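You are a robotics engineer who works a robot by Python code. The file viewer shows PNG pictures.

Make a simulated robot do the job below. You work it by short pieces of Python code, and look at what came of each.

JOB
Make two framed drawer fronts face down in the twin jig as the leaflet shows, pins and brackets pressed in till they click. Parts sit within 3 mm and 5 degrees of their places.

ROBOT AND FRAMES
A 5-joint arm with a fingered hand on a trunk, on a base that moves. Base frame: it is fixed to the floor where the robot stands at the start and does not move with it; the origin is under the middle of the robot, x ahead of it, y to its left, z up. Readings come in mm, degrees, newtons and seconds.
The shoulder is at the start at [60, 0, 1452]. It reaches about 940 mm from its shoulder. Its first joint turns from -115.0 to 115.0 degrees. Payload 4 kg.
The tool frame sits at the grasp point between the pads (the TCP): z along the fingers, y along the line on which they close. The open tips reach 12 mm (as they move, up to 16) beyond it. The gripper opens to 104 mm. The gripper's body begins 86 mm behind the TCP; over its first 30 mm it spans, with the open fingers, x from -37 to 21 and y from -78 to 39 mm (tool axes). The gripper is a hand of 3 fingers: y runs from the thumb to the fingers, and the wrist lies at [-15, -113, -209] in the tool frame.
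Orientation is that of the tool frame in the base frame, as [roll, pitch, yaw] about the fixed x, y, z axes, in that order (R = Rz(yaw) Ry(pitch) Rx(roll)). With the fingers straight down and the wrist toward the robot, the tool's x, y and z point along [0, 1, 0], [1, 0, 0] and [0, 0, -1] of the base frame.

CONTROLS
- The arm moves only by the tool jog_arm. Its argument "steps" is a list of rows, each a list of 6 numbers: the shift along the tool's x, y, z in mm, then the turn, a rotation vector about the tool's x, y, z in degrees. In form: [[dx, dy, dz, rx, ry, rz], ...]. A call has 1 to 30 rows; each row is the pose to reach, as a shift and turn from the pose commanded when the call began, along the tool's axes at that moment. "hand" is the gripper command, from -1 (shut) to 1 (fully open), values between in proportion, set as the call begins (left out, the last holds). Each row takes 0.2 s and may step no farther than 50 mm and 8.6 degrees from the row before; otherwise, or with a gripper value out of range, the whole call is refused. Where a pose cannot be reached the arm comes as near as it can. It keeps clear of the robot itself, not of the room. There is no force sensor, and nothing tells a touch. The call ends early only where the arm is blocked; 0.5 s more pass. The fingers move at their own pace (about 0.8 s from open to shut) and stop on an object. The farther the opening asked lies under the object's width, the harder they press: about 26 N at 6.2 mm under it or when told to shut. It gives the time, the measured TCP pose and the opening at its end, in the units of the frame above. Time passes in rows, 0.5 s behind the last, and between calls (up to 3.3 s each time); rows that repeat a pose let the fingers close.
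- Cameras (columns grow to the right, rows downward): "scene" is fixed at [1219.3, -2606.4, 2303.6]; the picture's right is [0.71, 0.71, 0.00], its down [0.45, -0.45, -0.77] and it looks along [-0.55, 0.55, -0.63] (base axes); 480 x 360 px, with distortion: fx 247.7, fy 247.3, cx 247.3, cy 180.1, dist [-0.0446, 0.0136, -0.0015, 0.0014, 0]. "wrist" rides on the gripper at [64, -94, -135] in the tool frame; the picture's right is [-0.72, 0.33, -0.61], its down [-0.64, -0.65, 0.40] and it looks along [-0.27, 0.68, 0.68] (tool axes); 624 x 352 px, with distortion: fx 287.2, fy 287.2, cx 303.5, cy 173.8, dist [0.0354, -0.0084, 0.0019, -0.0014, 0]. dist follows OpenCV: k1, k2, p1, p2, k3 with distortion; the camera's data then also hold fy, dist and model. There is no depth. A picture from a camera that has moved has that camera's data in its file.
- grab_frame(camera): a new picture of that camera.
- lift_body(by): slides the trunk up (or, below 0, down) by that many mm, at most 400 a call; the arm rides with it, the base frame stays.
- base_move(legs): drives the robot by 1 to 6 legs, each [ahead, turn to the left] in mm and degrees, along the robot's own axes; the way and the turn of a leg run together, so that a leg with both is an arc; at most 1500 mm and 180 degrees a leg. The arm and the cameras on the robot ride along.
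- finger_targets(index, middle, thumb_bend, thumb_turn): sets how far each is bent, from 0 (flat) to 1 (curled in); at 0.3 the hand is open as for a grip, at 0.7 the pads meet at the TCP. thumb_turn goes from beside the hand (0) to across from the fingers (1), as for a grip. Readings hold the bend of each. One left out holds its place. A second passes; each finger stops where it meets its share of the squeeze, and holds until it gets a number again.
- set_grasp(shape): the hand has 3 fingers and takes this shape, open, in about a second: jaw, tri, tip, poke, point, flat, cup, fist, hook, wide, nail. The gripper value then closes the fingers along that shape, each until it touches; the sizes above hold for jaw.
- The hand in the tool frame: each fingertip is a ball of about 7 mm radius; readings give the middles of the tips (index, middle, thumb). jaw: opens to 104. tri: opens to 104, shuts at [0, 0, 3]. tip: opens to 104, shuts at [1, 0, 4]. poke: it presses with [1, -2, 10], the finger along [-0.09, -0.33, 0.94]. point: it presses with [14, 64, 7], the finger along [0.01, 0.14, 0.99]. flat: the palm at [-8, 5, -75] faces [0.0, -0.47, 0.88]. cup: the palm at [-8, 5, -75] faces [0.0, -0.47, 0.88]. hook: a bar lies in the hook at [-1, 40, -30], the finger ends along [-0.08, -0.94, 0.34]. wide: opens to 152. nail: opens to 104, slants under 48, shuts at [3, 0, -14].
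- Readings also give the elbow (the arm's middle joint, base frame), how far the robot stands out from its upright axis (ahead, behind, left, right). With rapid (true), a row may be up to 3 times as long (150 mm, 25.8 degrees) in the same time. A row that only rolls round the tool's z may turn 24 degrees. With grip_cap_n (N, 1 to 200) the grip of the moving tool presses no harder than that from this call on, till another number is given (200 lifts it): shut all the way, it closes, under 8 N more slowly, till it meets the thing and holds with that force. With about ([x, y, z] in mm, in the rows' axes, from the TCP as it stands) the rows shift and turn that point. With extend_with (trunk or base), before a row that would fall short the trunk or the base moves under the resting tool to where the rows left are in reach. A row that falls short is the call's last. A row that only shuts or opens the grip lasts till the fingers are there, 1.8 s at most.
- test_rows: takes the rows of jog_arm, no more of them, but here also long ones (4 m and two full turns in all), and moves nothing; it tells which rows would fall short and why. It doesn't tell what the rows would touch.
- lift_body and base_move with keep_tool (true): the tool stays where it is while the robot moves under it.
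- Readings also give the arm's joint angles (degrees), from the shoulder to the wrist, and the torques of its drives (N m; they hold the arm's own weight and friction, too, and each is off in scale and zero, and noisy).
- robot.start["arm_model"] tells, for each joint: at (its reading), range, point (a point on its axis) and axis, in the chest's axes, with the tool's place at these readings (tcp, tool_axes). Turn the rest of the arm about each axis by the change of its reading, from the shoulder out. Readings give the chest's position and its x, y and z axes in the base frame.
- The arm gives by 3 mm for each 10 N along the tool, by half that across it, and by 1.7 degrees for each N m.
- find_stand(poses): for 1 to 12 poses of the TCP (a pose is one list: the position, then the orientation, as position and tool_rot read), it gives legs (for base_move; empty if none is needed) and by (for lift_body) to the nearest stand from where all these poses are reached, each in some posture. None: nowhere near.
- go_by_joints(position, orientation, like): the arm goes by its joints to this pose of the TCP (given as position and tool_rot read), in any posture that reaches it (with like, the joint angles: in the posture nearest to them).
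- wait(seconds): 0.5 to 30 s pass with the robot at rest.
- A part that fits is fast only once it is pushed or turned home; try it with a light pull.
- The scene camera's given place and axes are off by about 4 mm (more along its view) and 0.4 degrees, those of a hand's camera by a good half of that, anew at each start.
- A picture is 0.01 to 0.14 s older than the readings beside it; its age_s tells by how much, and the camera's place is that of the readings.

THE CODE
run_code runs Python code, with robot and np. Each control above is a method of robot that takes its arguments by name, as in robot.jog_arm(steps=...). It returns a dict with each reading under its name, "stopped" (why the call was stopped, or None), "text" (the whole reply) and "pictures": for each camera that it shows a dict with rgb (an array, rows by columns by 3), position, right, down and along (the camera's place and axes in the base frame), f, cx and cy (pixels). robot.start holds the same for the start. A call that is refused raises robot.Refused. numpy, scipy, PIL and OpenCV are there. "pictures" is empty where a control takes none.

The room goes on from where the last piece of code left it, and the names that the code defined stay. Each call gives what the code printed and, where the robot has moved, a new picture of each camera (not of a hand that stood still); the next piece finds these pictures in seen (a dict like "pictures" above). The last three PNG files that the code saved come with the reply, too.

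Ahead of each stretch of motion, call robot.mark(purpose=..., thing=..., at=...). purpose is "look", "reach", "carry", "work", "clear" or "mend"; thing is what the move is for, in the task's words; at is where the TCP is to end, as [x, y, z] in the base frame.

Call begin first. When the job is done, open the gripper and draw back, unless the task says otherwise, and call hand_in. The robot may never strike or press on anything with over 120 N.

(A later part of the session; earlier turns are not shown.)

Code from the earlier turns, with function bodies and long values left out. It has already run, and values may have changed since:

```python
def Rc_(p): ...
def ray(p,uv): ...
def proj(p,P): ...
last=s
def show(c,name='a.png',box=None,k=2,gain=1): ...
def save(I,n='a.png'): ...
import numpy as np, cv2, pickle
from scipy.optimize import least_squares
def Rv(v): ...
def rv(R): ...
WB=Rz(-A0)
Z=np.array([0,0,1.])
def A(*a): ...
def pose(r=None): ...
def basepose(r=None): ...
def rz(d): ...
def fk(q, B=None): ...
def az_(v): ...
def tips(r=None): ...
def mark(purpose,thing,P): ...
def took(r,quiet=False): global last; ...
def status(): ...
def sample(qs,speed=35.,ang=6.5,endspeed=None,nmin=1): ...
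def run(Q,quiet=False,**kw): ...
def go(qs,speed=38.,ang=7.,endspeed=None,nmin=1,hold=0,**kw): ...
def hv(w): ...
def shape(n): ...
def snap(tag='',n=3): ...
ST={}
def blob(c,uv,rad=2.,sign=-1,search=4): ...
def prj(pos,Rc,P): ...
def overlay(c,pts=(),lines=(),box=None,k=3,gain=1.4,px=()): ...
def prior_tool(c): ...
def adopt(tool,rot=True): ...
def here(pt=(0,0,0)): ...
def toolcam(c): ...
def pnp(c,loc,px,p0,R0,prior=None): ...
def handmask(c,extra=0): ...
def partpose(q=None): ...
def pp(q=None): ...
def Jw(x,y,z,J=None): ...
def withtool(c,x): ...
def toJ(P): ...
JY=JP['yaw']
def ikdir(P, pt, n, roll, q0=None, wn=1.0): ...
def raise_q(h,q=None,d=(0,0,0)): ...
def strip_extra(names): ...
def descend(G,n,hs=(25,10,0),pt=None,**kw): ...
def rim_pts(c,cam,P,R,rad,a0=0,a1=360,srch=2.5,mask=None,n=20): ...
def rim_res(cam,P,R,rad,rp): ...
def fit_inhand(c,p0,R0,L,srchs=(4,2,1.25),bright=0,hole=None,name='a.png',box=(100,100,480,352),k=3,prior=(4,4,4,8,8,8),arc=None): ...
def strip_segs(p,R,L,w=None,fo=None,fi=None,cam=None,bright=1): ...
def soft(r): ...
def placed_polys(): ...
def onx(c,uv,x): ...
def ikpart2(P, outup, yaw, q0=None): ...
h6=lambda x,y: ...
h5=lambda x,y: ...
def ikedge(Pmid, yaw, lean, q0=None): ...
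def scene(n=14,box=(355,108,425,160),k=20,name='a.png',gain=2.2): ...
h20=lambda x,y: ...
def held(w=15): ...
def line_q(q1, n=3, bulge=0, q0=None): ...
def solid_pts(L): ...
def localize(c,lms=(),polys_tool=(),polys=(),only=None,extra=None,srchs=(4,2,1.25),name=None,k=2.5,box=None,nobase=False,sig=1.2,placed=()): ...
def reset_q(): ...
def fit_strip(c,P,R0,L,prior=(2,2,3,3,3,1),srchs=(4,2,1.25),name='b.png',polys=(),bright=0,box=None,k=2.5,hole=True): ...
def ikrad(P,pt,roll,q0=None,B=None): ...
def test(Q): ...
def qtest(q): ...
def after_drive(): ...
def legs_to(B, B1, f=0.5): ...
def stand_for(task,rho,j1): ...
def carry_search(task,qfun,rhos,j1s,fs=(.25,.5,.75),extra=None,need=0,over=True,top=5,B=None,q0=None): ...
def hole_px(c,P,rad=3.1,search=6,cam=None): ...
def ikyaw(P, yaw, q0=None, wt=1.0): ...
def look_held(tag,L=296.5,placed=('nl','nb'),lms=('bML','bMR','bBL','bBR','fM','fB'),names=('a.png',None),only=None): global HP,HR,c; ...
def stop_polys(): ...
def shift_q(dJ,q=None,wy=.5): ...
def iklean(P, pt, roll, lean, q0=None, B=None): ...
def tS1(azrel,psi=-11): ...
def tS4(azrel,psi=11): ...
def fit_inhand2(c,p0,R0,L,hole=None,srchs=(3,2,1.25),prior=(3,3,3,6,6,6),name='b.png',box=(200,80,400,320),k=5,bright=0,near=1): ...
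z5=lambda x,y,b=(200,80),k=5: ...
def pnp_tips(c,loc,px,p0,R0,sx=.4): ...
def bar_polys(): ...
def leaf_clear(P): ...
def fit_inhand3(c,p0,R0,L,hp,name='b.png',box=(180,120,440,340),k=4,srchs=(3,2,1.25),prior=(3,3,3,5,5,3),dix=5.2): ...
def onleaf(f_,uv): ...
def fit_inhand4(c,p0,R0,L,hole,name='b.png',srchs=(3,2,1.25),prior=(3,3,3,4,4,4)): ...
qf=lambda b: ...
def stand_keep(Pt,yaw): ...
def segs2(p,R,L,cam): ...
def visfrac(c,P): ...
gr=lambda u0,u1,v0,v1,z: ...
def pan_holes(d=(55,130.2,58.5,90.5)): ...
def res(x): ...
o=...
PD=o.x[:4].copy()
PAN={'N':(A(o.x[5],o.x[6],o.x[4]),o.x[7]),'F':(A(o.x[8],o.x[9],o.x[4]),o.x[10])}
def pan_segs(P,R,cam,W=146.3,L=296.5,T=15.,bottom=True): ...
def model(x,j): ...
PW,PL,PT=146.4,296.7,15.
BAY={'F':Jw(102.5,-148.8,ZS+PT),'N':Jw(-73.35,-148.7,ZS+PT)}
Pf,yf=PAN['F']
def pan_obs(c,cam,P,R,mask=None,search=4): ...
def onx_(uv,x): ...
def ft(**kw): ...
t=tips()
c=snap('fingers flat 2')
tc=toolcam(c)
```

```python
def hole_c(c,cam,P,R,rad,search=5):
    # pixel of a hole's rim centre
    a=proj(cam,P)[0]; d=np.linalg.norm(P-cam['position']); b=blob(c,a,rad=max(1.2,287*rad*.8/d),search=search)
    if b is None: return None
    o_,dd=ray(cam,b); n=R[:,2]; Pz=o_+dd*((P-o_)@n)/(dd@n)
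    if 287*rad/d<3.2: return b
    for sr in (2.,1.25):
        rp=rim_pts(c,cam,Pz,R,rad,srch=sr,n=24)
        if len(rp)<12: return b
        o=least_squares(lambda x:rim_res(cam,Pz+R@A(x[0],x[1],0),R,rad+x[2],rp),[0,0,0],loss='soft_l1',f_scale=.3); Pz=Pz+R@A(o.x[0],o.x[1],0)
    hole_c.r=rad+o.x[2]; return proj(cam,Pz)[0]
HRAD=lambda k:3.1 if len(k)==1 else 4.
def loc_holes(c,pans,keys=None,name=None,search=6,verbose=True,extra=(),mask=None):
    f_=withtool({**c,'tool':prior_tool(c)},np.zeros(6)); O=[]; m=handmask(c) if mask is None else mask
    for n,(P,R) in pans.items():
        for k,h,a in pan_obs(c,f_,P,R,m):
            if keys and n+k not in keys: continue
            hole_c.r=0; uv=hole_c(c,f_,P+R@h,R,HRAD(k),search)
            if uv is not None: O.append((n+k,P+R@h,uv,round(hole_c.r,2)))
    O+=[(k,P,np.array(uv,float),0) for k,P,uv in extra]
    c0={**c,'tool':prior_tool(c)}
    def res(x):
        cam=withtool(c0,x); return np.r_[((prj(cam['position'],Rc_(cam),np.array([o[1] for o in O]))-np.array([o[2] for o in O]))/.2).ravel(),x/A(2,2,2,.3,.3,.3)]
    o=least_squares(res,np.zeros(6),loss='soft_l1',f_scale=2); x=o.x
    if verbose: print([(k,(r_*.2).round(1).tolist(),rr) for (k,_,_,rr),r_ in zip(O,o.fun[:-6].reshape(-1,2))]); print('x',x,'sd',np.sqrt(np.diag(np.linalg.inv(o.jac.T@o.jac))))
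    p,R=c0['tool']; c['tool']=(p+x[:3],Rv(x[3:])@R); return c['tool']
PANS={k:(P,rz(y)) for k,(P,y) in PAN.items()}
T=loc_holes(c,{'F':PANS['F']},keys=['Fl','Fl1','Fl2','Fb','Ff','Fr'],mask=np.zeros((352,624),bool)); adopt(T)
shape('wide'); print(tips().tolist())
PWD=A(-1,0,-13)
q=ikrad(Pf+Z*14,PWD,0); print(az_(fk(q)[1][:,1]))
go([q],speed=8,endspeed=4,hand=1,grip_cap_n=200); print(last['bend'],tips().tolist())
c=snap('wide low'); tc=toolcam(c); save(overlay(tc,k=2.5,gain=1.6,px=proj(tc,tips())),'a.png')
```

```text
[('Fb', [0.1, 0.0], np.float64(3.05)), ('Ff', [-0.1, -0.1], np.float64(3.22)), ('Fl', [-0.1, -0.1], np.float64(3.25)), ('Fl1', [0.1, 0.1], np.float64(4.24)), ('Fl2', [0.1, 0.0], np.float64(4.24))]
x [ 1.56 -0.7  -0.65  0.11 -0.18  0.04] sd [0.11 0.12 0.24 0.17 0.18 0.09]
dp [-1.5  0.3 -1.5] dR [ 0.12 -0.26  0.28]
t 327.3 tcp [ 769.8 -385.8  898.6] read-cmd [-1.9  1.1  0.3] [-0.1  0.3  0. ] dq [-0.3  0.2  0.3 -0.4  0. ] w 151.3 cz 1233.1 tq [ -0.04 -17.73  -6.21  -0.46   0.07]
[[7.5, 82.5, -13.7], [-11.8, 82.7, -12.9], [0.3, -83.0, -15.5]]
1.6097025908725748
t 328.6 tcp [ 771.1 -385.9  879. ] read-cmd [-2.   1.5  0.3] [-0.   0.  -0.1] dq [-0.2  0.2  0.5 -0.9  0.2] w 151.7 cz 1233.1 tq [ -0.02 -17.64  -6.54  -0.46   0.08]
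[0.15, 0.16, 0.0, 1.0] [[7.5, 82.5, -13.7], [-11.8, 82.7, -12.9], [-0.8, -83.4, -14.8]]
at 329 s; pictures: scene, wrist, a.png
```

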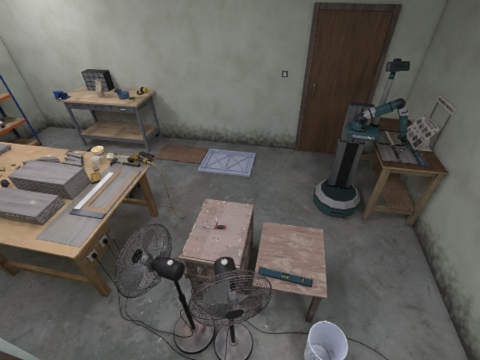

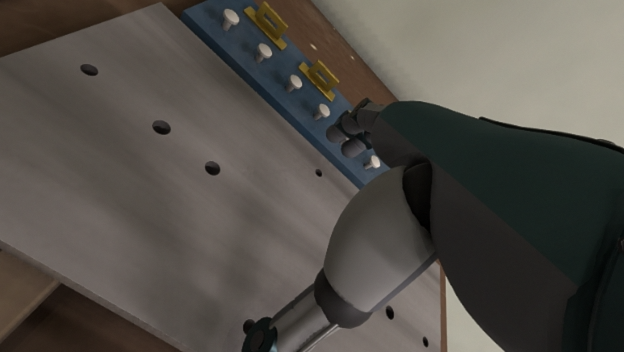

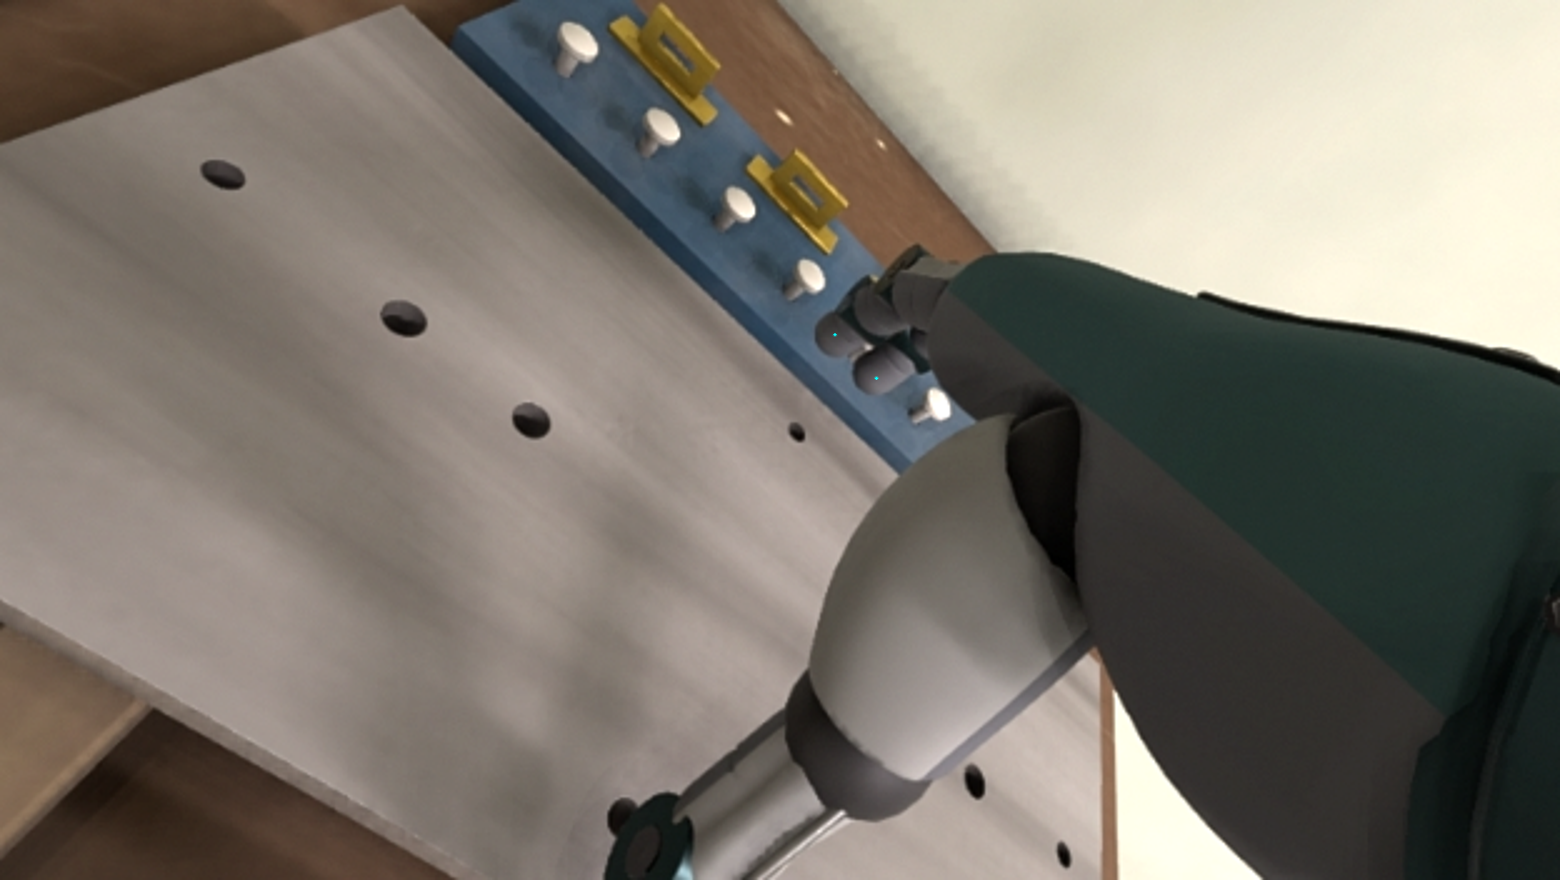

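```python
T=loc_holes(c,{'F':PANS['F']},keys=['Fl','Fl1','Fl2','Fb','Fr1','Fr'],mask=np.zeros((352,624),bool)); adopt(T)
PFW=A(-1.5,82.6,-13.3); Rf=PANS['F'][1]
Gf=Pf+Rf@A(73.2+6.8,0,-5)
go([ikrad(Gf+Rf@A(.5,0,8),PFW,0),ikrad(Gf,PFW,0)],speed=6,endspeed=2.5); print(tips().tolist())
run([ST['q']]*5,hand=-1,grip_cap_n=20); print(last['bend'],tips().tolist())
c=snap('panel closed'); T=loc_holes(c,{'F':PANS['F']},keys=['Fl','Fl1','Fl2','Fb','Fr1','Fr2','Fr'],mask=np.zeros((352,624),bool))
print('tips in panel',[(Rf.T@(T[0]+T[1]@t-Pf)).round(1) for t in tips()]); show(c,'a.png',k=2.5,gain=1.5)
```

```text
[('Fb', [0.1, 0.0], np.float64(3.01)), ('Fl', [-0.0, -0.0], np.float64(3.28)), ('Fl1', [0.1, 0.1], np.float64(4.28)), ('Fl2', [-0.1, -0.0], np.float64(4.25)), ('Fr1', [-0.0, -0.0], np.float64(4.14))]
x [ 1.48 -0.9  -1.36  0.12 -0.11  0.08] sd [0.09 0.08 0.12 0.09 0.18 0.06]
dp [-1.9  0.2 -1.2] dR [ 0.23 -0.44  0.18]
t 330.3 tcp [ 768.6 -387.5  859.4] read-cmd [-1.9  0.2  0. ] [-0.   0.8 -0.3] dq [-0.1  0.   0.2  0.3  0.3] w 151.8 cz 1233.1 tq [  0.34 -16.95  -5.61  -0.25  -0.01]
[[7.5, 82.5, -13.7], [-11.8, 82.7, -12.9], [-0.8, -83.4, -14.8]]
t 331.4 tcp [ 768.5 -386.6  861. ] read-cmd [-2.   1.   1.6] [-0.   0.8 -0.4] dq [-0.1 -0.1  0.1  0.4  0.3] w 148.2 cz 1233.1 tq [  0.6  -16.21  -4.17  -0.08  -0.16]
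[0.16, 0.18, 0.0, 1.0] [[6.4, 80.7, -13.0], [-10.9, 80.2, -9.6], [0.3, -82.8, -14.3]]
[('Fb', [0.0, -0.0], np.float64(3.02)), ('Fl', [-0.1, -0.0], np.float64(3.31)), ('Fr', [0.1, 0.1], np.float64(3.06)), ('Fl1', [0.1, 0.1], np.float64(4.27)), ('Fl2', [-0.0, -0.0], np.float64(4.24)), ('Fr1', [-0.1, -0.1], np.float64(4.12))]
x [ 2.08 -1.68 -0.78  0.05 -0.11  0.16] sd [0.08 0.06 0.09 0.06 0.16 0.05]
tips in panel [array([78.9,  6.9, -4.1]), array([ 78.4, -10.4,  -7.5]), array([-84.6,  -0.1,  -1.1])]
at 331 s; pictures: scene, wrist, a.png
```

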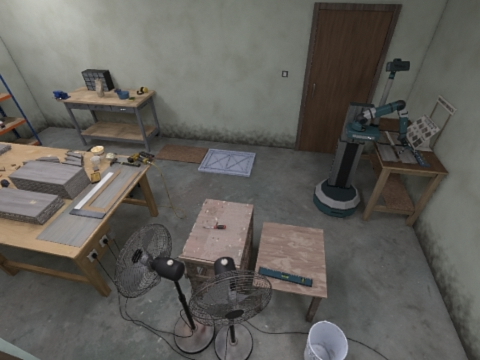

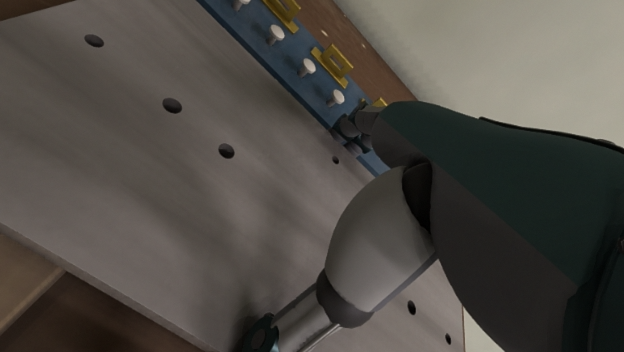

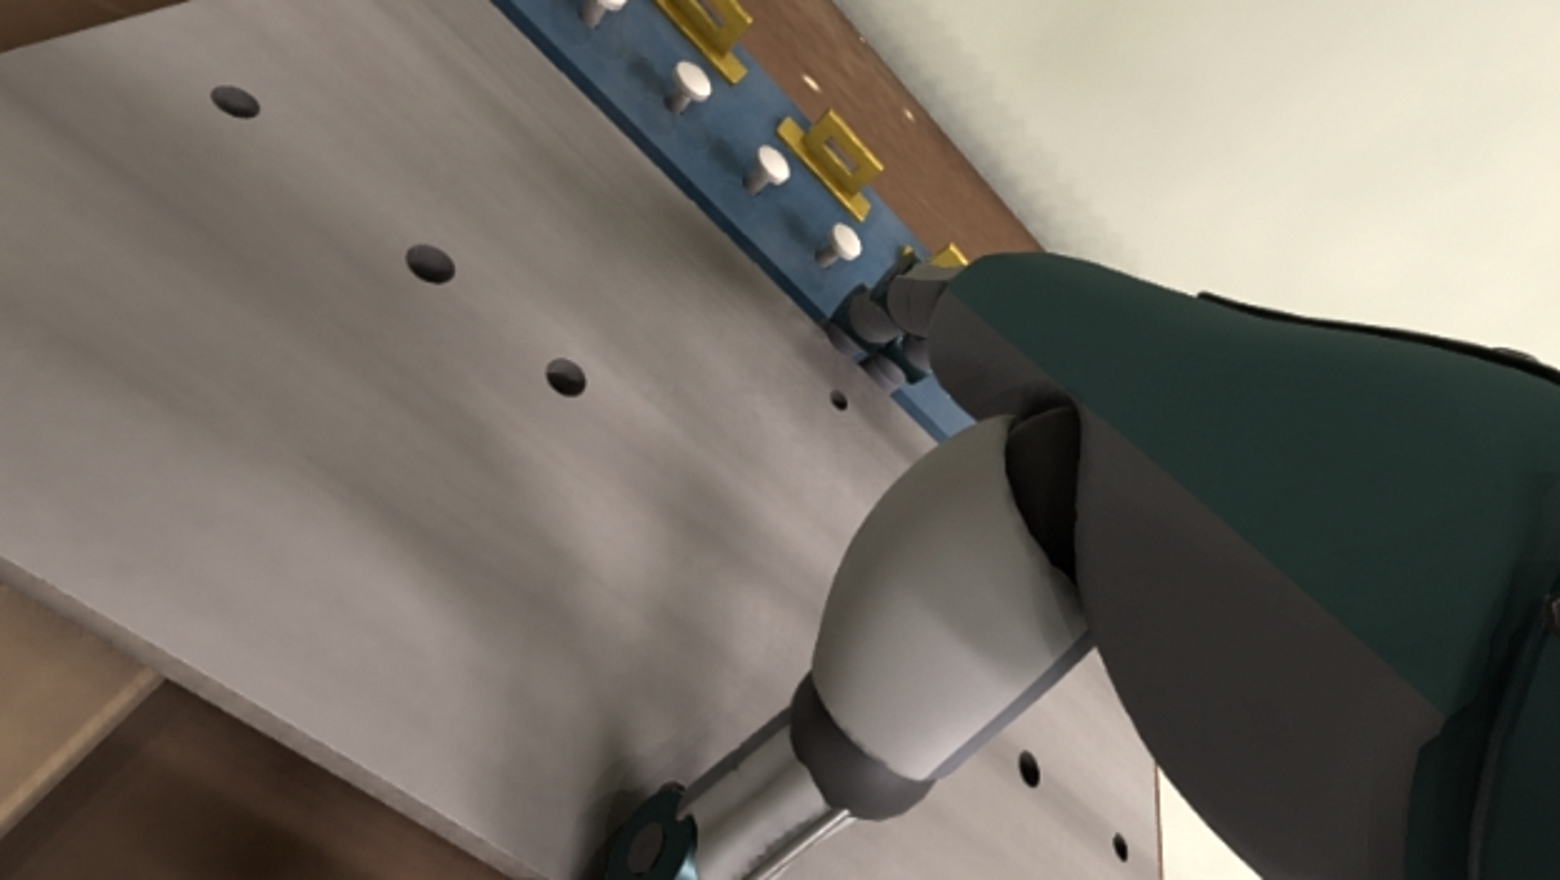

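```python
adopt(T); mark('carry','far panel to the far bay',BAY['F']-Z*17)
go([raise_q(h) for h in (4,8)],speed=3,endspeed=2); print(last['bend'],tips().tolist())
def pan_inhand(c,p0,R0,keys=('l','l1','l2','b','r1','r2','r','f'),search=6,name=None,edges=True,mask=None):
    tc=toolcam(c); O=[]; H=pan_holes(PD)
    for k,h,a in pan_obs(c,tc,p0,R0,mask):
        if k not in keys: continue
        uv=hole_c(c,tc,p0+R0@h,R0,HRAD(k),search)
        if uv is not None: O.append((k,h,uv))
    p,R,r=pnp(tc,[o[1] for o in O],np.array([o[2] for o in O]),p0,R0)
    print([(o[0],x.round(1).tolist()) for o,x in zip(O,r.reshape(-1,2))],'tips',[(R.T@(t-p)).round(1).tolist() for t in tips(c['r'])])
    if name: save(overlay(tc,lines=[[s_[0],s_[1]] for s_ in pan_segs(p,R,tc['position'],PW,PL,PT)],pts=[p+R@h for h in H.values()],k=2.5,gain=1.4),name)
    return p,R
HP=T[1].T@(Pf-T[0]); HR=T[1].T@Rf; print(HP)
c=snap('panel test lift'); p_,R_=pan_inhand(c,HP,HR,keys=('l','l1','l2','b','r1','r'),search=9,name='a.png'); print(p_,rv(HR.T@R_)); HP,HR=p_,R_; pp()
```

```text
dp [-1.2 -0.4  0.8] dR [ 0.25  0.14 -0.05]
t 332.6 tcp [ 769.  -386.1  867.5] read-cmd [-2.3  2.2 -2. ] [-0.1  0.1 -0. ] dq [-0.2  0.2  0.1  0.   0.3] w 147.8 cz 1233.1 tq [  0.14 -18.11  -4.71  -0.21   0.01]
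[0.18, 0.19, 0.0, 1.0] [[6.4, 77.9, -10.1], [-11.4, 79.4, -9.9], [0.4, -80.2, -12.6]]
[ -0.07   1.75 -16.26]
[('b', [-0.0, -0.0]), ('l', [-0.0, -0.0]), ('l1', [0.1, 0.1]), ('l2', [-0.1, -0.0]), ('r1', [0.0, 0.0])] tips [[77.7, 7.7, -0.6], [79.3, -10.1, -0.9], [-80.4, 0.5, 3.1]]
[ -0.72   0.18 -10.15] [-0.03  0.14 -0.11]
part [ 771.5 -389.   879.6] yaw 1.0 tilt (x up, y up) [-0.1 -0. ]
at 333 s; pictures: scene, wrist, a.png
```

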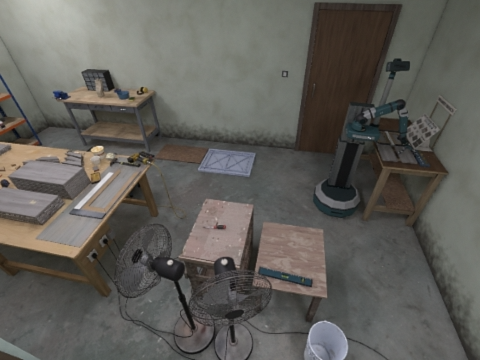

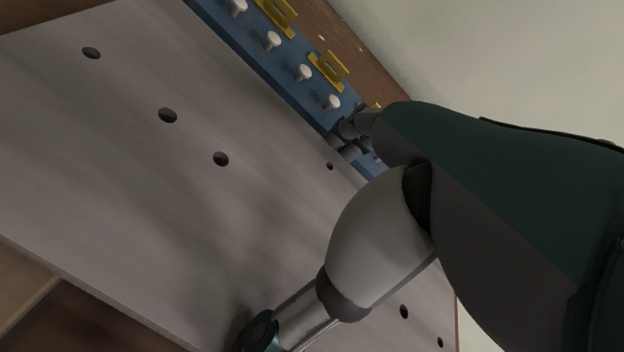

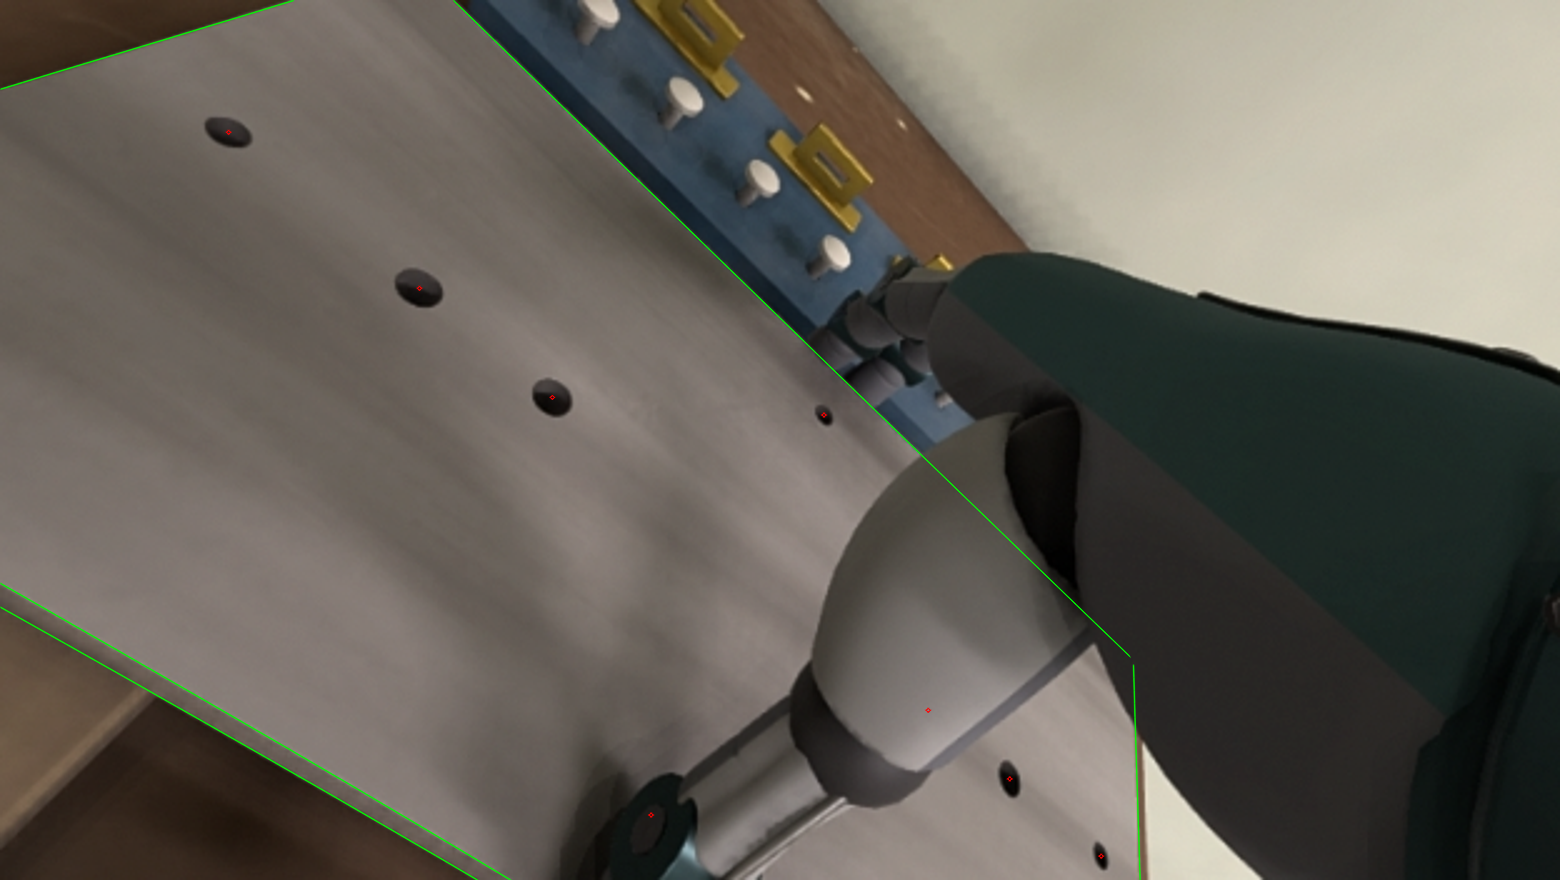

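```python
mark('mend','far panel: let go to slide it from its right end',here()+Z*38)
go([raise_q(h) for h in (8,20,38)],speed=14,hand=1)
shape('tip'); print(tips().tolist())
q_before=ST['q'].copy(); p_before=pose()
r=robot.base_move(legs=[[0,52]],keep_tool=True); took(r,True); print(r['text'])
ST['B']=basepose(); reset_q(); after_drive(); status(); print(ST['B'],ST['q'],pose()[0]-p_before[0],rv(pose()[1]@p_before[1].T))
c=snap('turned over F'); show(c,'a.png',k=2.5,gain=1.3)
```

```text
t 334.2 tcp [ 768.5 -385.8  904.5] read-cmd [-2.7  2.5 -3. ] [-0.1 -0.1 -0. ] dq [-0.2  0.2  0.2 -0.2  0.3] w 151.8 cz 1233.1 tq [  0.07 -17.81  -6.43  -0.39   0.08]
t 335.1 tcp [ 768.5 -385.8  904.2] read-cmd [-2.7  2.5 -3.3] [-0.1 -0.1 -0. ] dq [-0.2  0.2  0.1 -0.2  0.3] w 98.6 cz 1233.1 tq [ -0.08 -17.98  -6.53  -0.42   0.08]
[[0.1, 60.2, 1.4], [-9.1, -2.5, -43.7], [0.9, -60.5, 1.3]]
NOTE ['cut short: leg 1']
clock: 340.8
position: [852.2, 110.9, 904.3]
tool_rot: [-179.6, 0.7, 125.7]
gripper_width: 97.4
shape: tip
bend: [0.3, 0.93, 0.35, 0.97]
fingertips: [[0.1, 58.3, 2.9], [-9.3, -4.3, -46.6], [0.3, -58.8, 0.5]]
joint angles: [-57.7, 45.5, 0.0, 118.3, 0.0, -20.4, -1.2]
joint torques: [0.01, -16.83, -1.06, -5.92, -0.02, -0.42, 0.04]
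elbow: [657.3, -42.3, 1444.7]
trunk travel left (down, up): [-746.0, 244.0]
robot x, y, heading: [383.8, -173.2, -23.1]
stands out: [364.0, 286.0, 504.0, 326.0]
chest position: [380.9, -169.4, 1233.1]
chest axes: [[0.9198, -0.3925, -0.0001], [0.3925, 0.9198, -0.0001], [0.0001, 0.0001, 1.0]]
cut short: leg 1
t 340.8 tcp [ 769.2 -383.3  904.3] read-cmd [ 1.2  0.3 -1.2] [0.  0.2 0.2] dq [-0.1  0.6 -0.2 -0.8 -0.3] w 97.4 cz 1233.1 tq [  0.01 -16.83  -5.92  -0.42   0.04]
[ 221.67 -353.05  -57.01 1233.1 ] [-57.6   44.85 118.5  -19.6   -0.9 ] [0.65 2.58 0.1 ] [-0.6  -0.12  0.4 ]
at 341 s; pictures: scene, wrist, a.png
```

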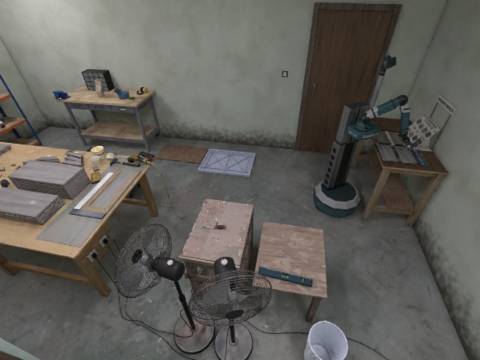

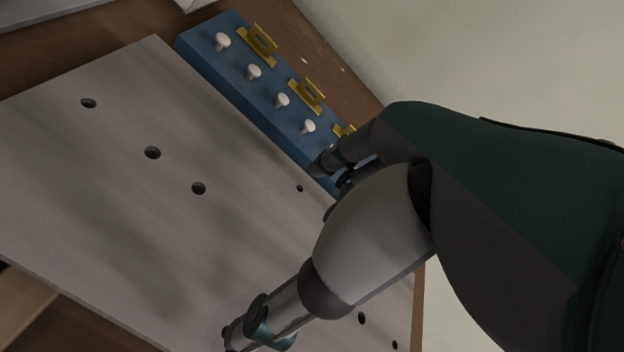

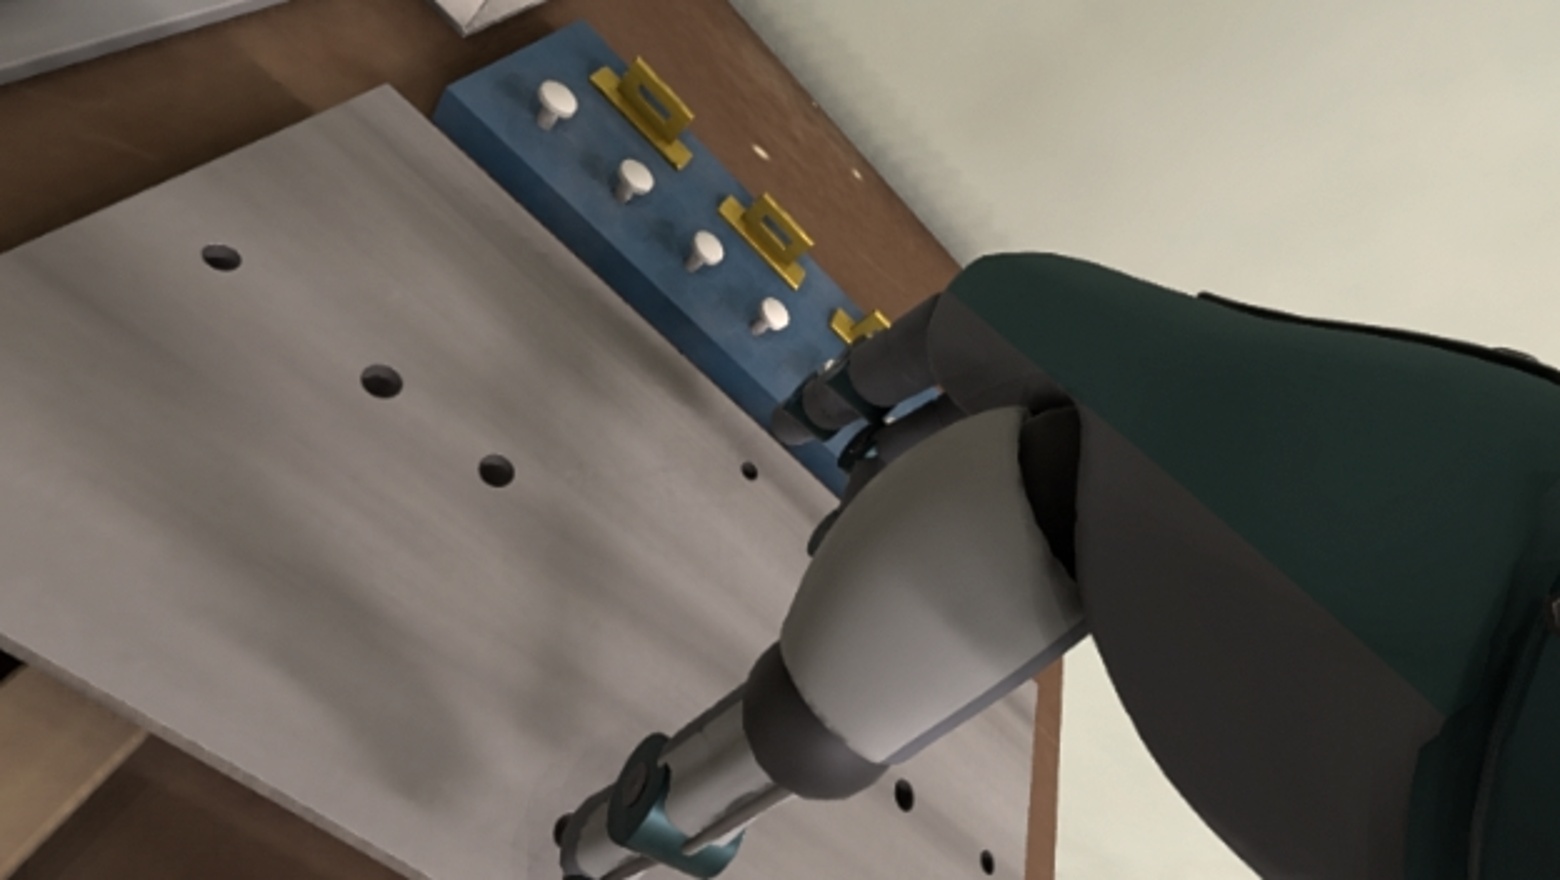

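```python
for rows in ([[0,0,0,0,0,0]],[[0,100,0,0,0,0]],[[0,0,-100,0,0,0]],[[900,0,0,0,0,0]],[[0,0,-1500,0,0,0]]):
    r=robot.test_rows(steps=rows); print(rows,r['text'][:420].replace('\n',' | '))
p,R=pose(); print([(WB.T@(p+R@t)).round(1) for t in tips()]); print([k for k in r])
```

```text
[[0, 0, 0, 0, 0, 0]] every row is in reach | fingertips at the last pose, as now bent (base frame): [[899.0, 144.0, 902.0], [854.0, 102.0, 952.0], [804.0, 76.0, 904.0]]
[[0, 100, 0, 0, 0, 0]] every row is in reach | fingertips at the last pose, as now bent (base frame): [[981.0, 203.0, 902.0], [935.0, 160.0, 951.0], [885.0, 135.0, 903.0]]
[[0, 0, -100, 0, 0, 0]] every row is in reach | fingertips at the last pose, as now bent (base frame): [[899.0, 146.0, 1002.0], [854.0, 103.0, 1052.0], [804.0, 78.0, 1004.0]]
[[900, 0, 0, 0, 0, 0]] would fall short: row 1 (row 1: the arm can't take that pose from this posture; short by 882.0 mm and 1.0 degrees; no clear posture reaches the last pose from here; with extend_with the robot looks for a place from which the rows are in reach) | fingertips at the last pose, as now bent (base frame): [[376.0, 876.0, 891.0], [330.0, 834.0, 941.0], [280.0, 808.0, 893.0]]
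[[0, 0, -1500, 0, 0, 0]] would fall short: row 1 (row 1: the arm is stretched; short by 817.0 mm and 0.0 degrees; no clear posture reaches the last pose from here; with extend_with the robot looks for a place from which the rows are in reach) | fingertips at the last pose, as now bent (base frame): [[897.0, 165.0, 2402.0], [851.0, 123.0, 2452.0], [801.0, 97.0, 2404.0]]
[array([899.5, 145. , 901. ]), array([854.1, 101.5, 951. ]), array([804.3,  76.8, 904.2])]
['stopped', 'text', 'would fall short', 'fingertips at the last pose, as now bent (base frame)', 'pictures']
at 343 s; pictures: scene, wrist
```

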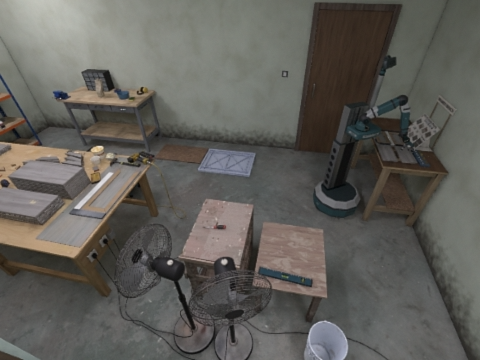

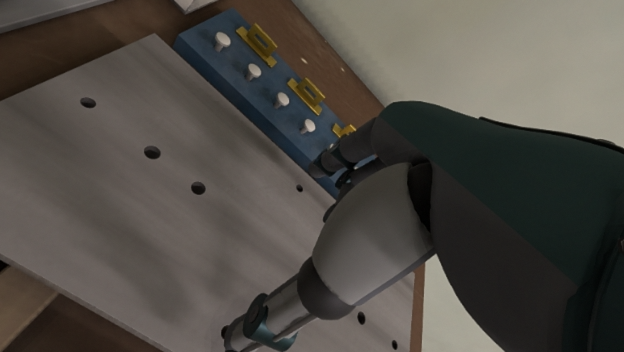

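```python
def cmd_pose():
    k='fingertips at the last pose, as now bent (base frame)'
    f=lambda row:np.array(robot.test_rows(steps=[row])[k],float)
    t0=f([0,0,0,0,0,0]); zz=-(f([0,0,-3000,0,0,0])-t0).mean(0); yy=(f([0,3000,0,0,0,0])-t0).mean(0)
    zz/=np.linalg.norm(zz); yy-=zz*(yy@zz); yy/=np.linalg.norm(yy); R=np.array([np.cross(yy,zz),yy,zz]).T
    return WB@(t0-tips()@R.T).mean(0),WB@R
pc,Rcm=cmd_pose(); p_,R_=fk(ST['q'],ST['B']); print(pc-p_,rv(Rcm@R_.T))
def res(q):
    p,R=fk(q,ST['B']); return np.r_[(p+A(0,0,-2)-pc)/3,rv(Rcm@R.T)/.05]
o=least_squares(res,ST['q']); print(o.x-ST['q'],o.fun); ST['q']=o.x
T=loc_holes(c,{'F':PANS['F']},keys=['Fl','Fl1','Fl2','Fb','Fr1','Fr'],mask=np.zeros((352,624),bool)); adopt(T)
```

```text
Traceback (most recent call last):
  File "code225", line 7, in <module>
    pc,Rcm=cmd_pose(); p_,R_=fk(ST['q'],ST['B']); print(pc-p_,rv(Rcm@R_.T))
           ~~~~~~~~^^
  File "code225", line 4, in cmd_pose
    t0=f([0,0,0,0,0,0]); zz=-(f([0,0,-3000,0,0,0])-t0).mean(0); yy=(f([0,3000,0,0,0,0])-t0).mean(0)
                              ~^^^^^^^^^^^^^^^^^^^
  File "code225", line 3, in <lambda>
    f=lambda row:np.array(robot.test_rows(steps=[row])[k],float)
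                          ~~~~~~~~~~~~~~~^^^^^^^^^^^^^
Refused: -3000 is not a number from -1500 to 1500
at 345 s; pictures: scene, wrist
```

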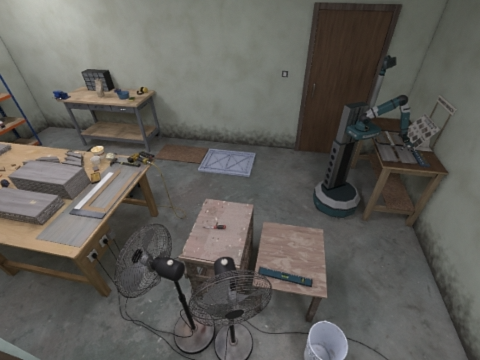

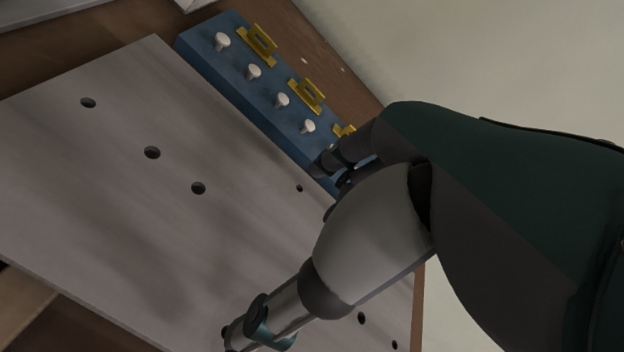

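```python
def cmd_pose():
    k='fingertips at the last pose, as now bent (base frame)'
    f=lambda row:np.array(robot.test_rows(steps=[row])[k],float)
    t0=f([0,0,0,0,0,0]); zz=-(f([0,0,-1500,0,0,0])-t0).mean(0); yy=(f([0,1500,0,0,0,0])-t0).mean(0)
    zz/=np.linalg.norm(zz); yy-=zz*(yy@zz); yy/=np.linalg.norm(yy); R=np.array([np.cross(yy,zz),yy,zz]).T
    return WB@(t0-tips()@R.T).mean(0),WB@R
pc,Rcm=cmd_pose(); p_,R_=fk(ST['q'],ST['B']); print(pc-p_,rv(Rcm@R_.T))
def res(q):
    p,R=fk(q,ST['B']); return np.r_[(p+A(0,0,-2)-pc)/3,rv(Rcm@R.T)/.05]
o=least_squares(res,ST['q']); print(o.x-ST['q'],o.fun); q_fit=o.x
c=snap('turned over F2')
T=loc_holes(c,{'F':PANS['F']},keys=['Fl','Fl1','Fl2','Fb','Fr1','Fr'],mask=np.zeros((352,624),bool)); print(T[0]-pc,rv(T[1]@Rcm.T))
```

```text
[ 0.71  0.12 -2.63] [-0.17 -0.36  0.37]
[-0.12  0.17  0.03 -0.57 -0.3 ] [-0.    0.27 -0.    0.06  0.    0.04]
[('Fb', [0.1, 0.0], np.float64(3.07)), ('Fl', [-0.0, -0.0], np.float64(3.24)), ('Fl1', [0.1, 0.1], np.float64(4.24)), ('Fl2', [-0.1, 0.0], np.float64(4.24)), ('Fr1', [-0.0, -0.0], np.float64(4.13))]
x [ 3.23 -1.3  -0.83  0.1  -0.09  0.07] sd [0.13 0.13 0.15 0.11 0.2  0.07]
[ 4.3  -1.58  0.24] [ 0.13 -0.22  0.12]
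at 347 s; pictures: scene, wrist
```

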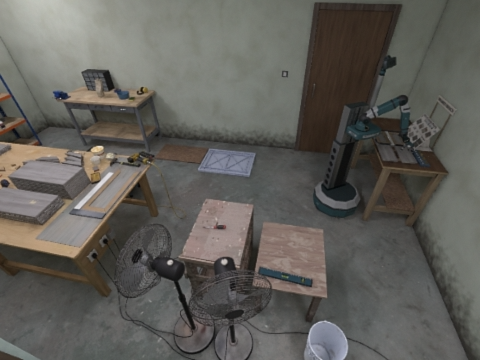

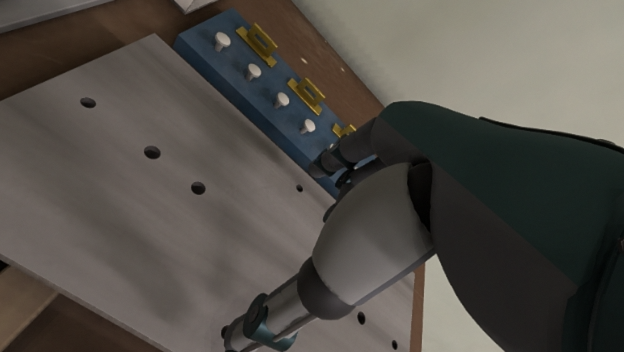

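```python
ST['q']=q_fit; adopt(T)
PM=A(0,0,2.8)
def qpush(x,yend,z,yaw=None,q0=None):
    # thumb and index behind the panel's right end face (jig frame), tips 7 mm off it
    return ikdir(Jw(x,yend-7,z),PM,JY if yaw is None else yaw,0,q0=q0)
xj,yj,_=toJ(Pf); ye=yj-PL/2; print(xj,ye)
qs=[qpush(xj,ye+40,906),qpush(xj,ye-8,898),qpush(xj,ye-9,884),qpush(xj,ye-6,873.3)]
Q1=sample(qs,speed=32,endspeed=5)
path=[qpush(xj+20*np.clip((s_-10)/190,0,1),ye+s_,873.2) for s_ in np.linspace(0,210,8)]
for q in [qs[-1],path[3],path[-1],qpush(102,-297,873)]:
    R=fk(q)[1]; print(q.round(1),'lean',np.degrees(np.arcsin(R[2,0])).round(1))
test(list(Q1)+path+[qpush(102,-297,873)])
```

```text
dp [ 4.3 -2.4 -1.8] dR [ 0.13 -0.22  0.12]
79.4538970695646 -678.3193327268219
[-41.4  51.2 113.1 -22.9 -21. ] lean -12.8
[-50.8  50.4 114.5 -22.   -9. ] lean -5.3
[-62.7  51.3 112.4 -20.7   5.9] lean 3.7
[-78.7  55.2 105.4 -20.3  26.2] lean 16.6
every row is in reach
fingertips at the last pose, as now bent (base frame): [[790.0, 339.0, 873.0], [753.0, 285.0, 918.0], [695.0, 272.0, 875.0]]
at 349 s; pictures: scene, wrist
```

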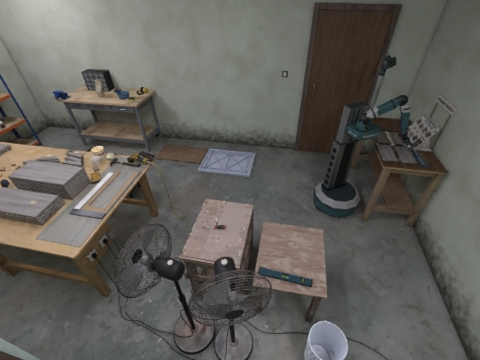

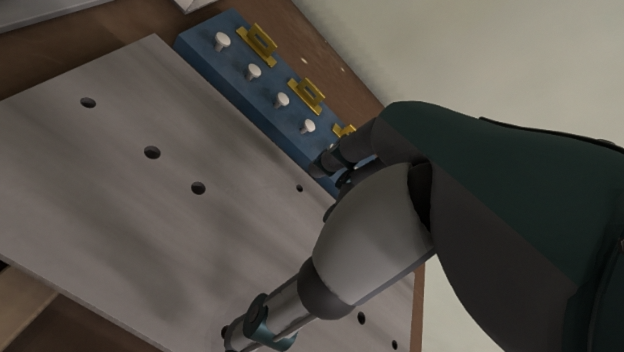

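```python
mark('reach','right end of the far panel',fk(qs[-1])[0])
run(Q1,hand=hv(86),grip_cap_n=200); print(tips().tolist())
c=snap('behind F'); T=loc_holes(c,{'F':PANS['F']},keys=['Fl','Fl1','Fl2','Fb','Ff','Fr1','Fr2','Fr']); adopt(T)
print('tips in panel',[(Rf.T@(T[0]+T[1]@t-Pf)).round(1) for t in tips()]); show(c,'a.png',k=2.5,gain=1.3)
```

```text
t 351.5 tcp [ 772.8 -548.4  875.3] read-cmd [-3.5  0.6 -0.7] [-0.1  0.4 -0. ] dq [-0.   0.5 -0.5  0.  -0.1] w 86.1 cz 1233.1 tq [ -0.14 -18.02  -5.8   -0.51   0.11]
[[0.5, 50.4, 3.6], [-9.3, -4.3, -46.6], [0.0, -51.3, 2.7]]
[('Fr', [0.0, 0.0], np.float64(3.2)), ('Fr2', [0.0, 0.1], np.float64(4.28)), ('Fr1', [-0.0, -0.1], np.float64(4.26))]
x [ 3.6  -1.34 -0.39 -0.08  0.   -0.03] sd [0.25 0.06 0.29 0.23 0.3  0.19]
dp [ 4.7 -3.1 -2.1] dR [-0.07  0.01  0.04]
tips in panel [array([  50.8, -161.8,   -5.8]), array([  -3.7, -160. ,   45.5]), array([ -50.9, -162. ,   -4.4])]
at 352 s; pictures: scene, wrist, a.png
```

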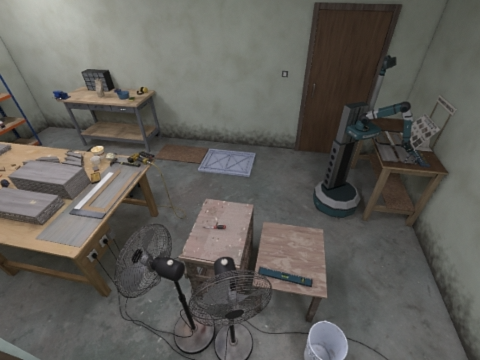

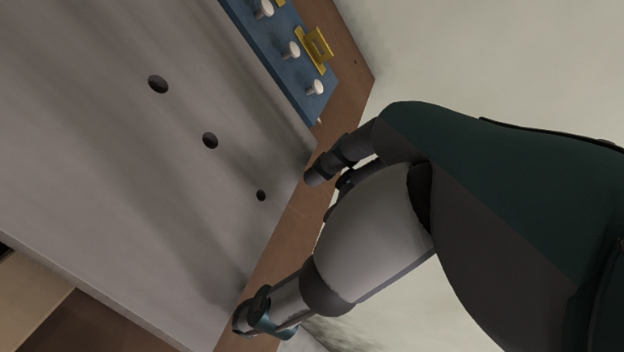

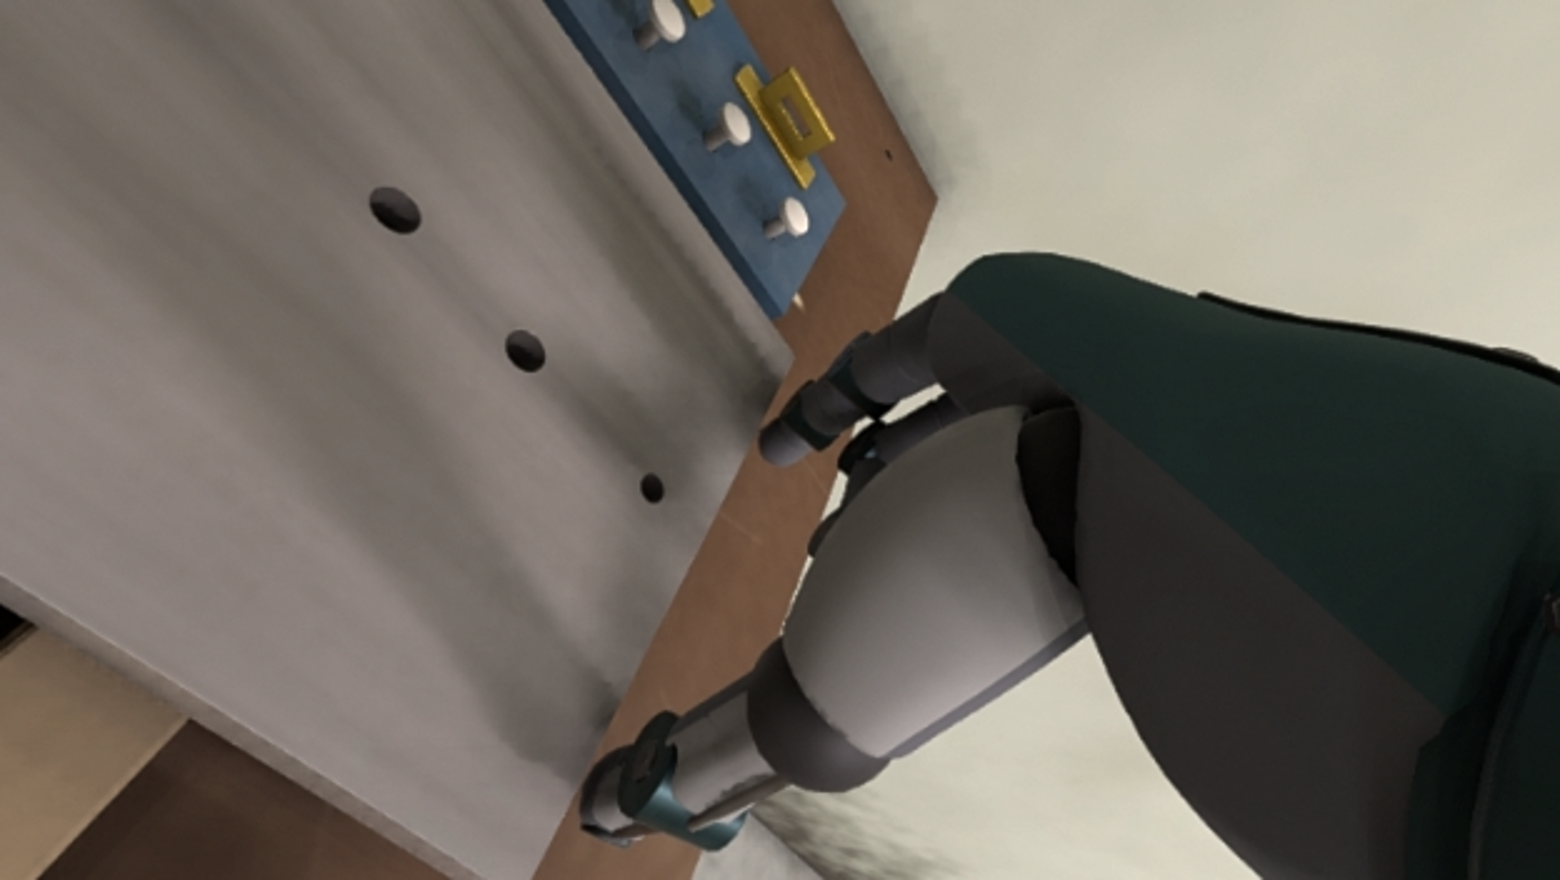

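```python
mark('work','slide the far panel into the far bay',Jw(102,-304,876))
xs=lambda s_:xj+20*np.clip((s_-5)/195,0,1)
go([qpush(xs(s_),ye+s_,873.3) for s_ in (0,20,45,74)],speed=12,endspeed=3)
c=snap('F push1')
HP=T[1].T@(Pf-T[0]); 
p,R=fk(ST['q']); HP=R.T@(Jw(xs(74),yj+74,877.7)-p); HR=R.T@Rf
HP,HR=pan_inhand(c,HP,HR,keys=('r','r1','r2','b','l2'),search=9,name='a.png'); pp(); print(toJ(partpose()[0]),xs(74),yj+74)
```

```text
t 354.0 tcp [ 777.9 -467.3  875.2] read-cmd [-3.9  1.9 -0.9] [ 0.1 -0.1 -0. ] dq [-0.   0.5 -0.3 -0.3 -0.2] w 87.4 cz 1233.1 tq [ -0.44 -17.15  -5.55  -0.55   0.22]
[('r', [0.0, -0.0]), ('r2', [0.0, -0.0]), ('r1', [-0.0, 0.0])] tips [[51.4, -156.6, -4.4], [-3.3, -159.4, 46.6], [-50.3, -156.1, -3.5]]
part [ 776.4 -313.2  878.4] yaw 1.63 tilt (x up, y up) [0.  0.6]
[  84.15 -454.86  878.44] 86.53082014648768 -455.9693327268219
at 354 s; pictures: scene, wrist, a.png
```

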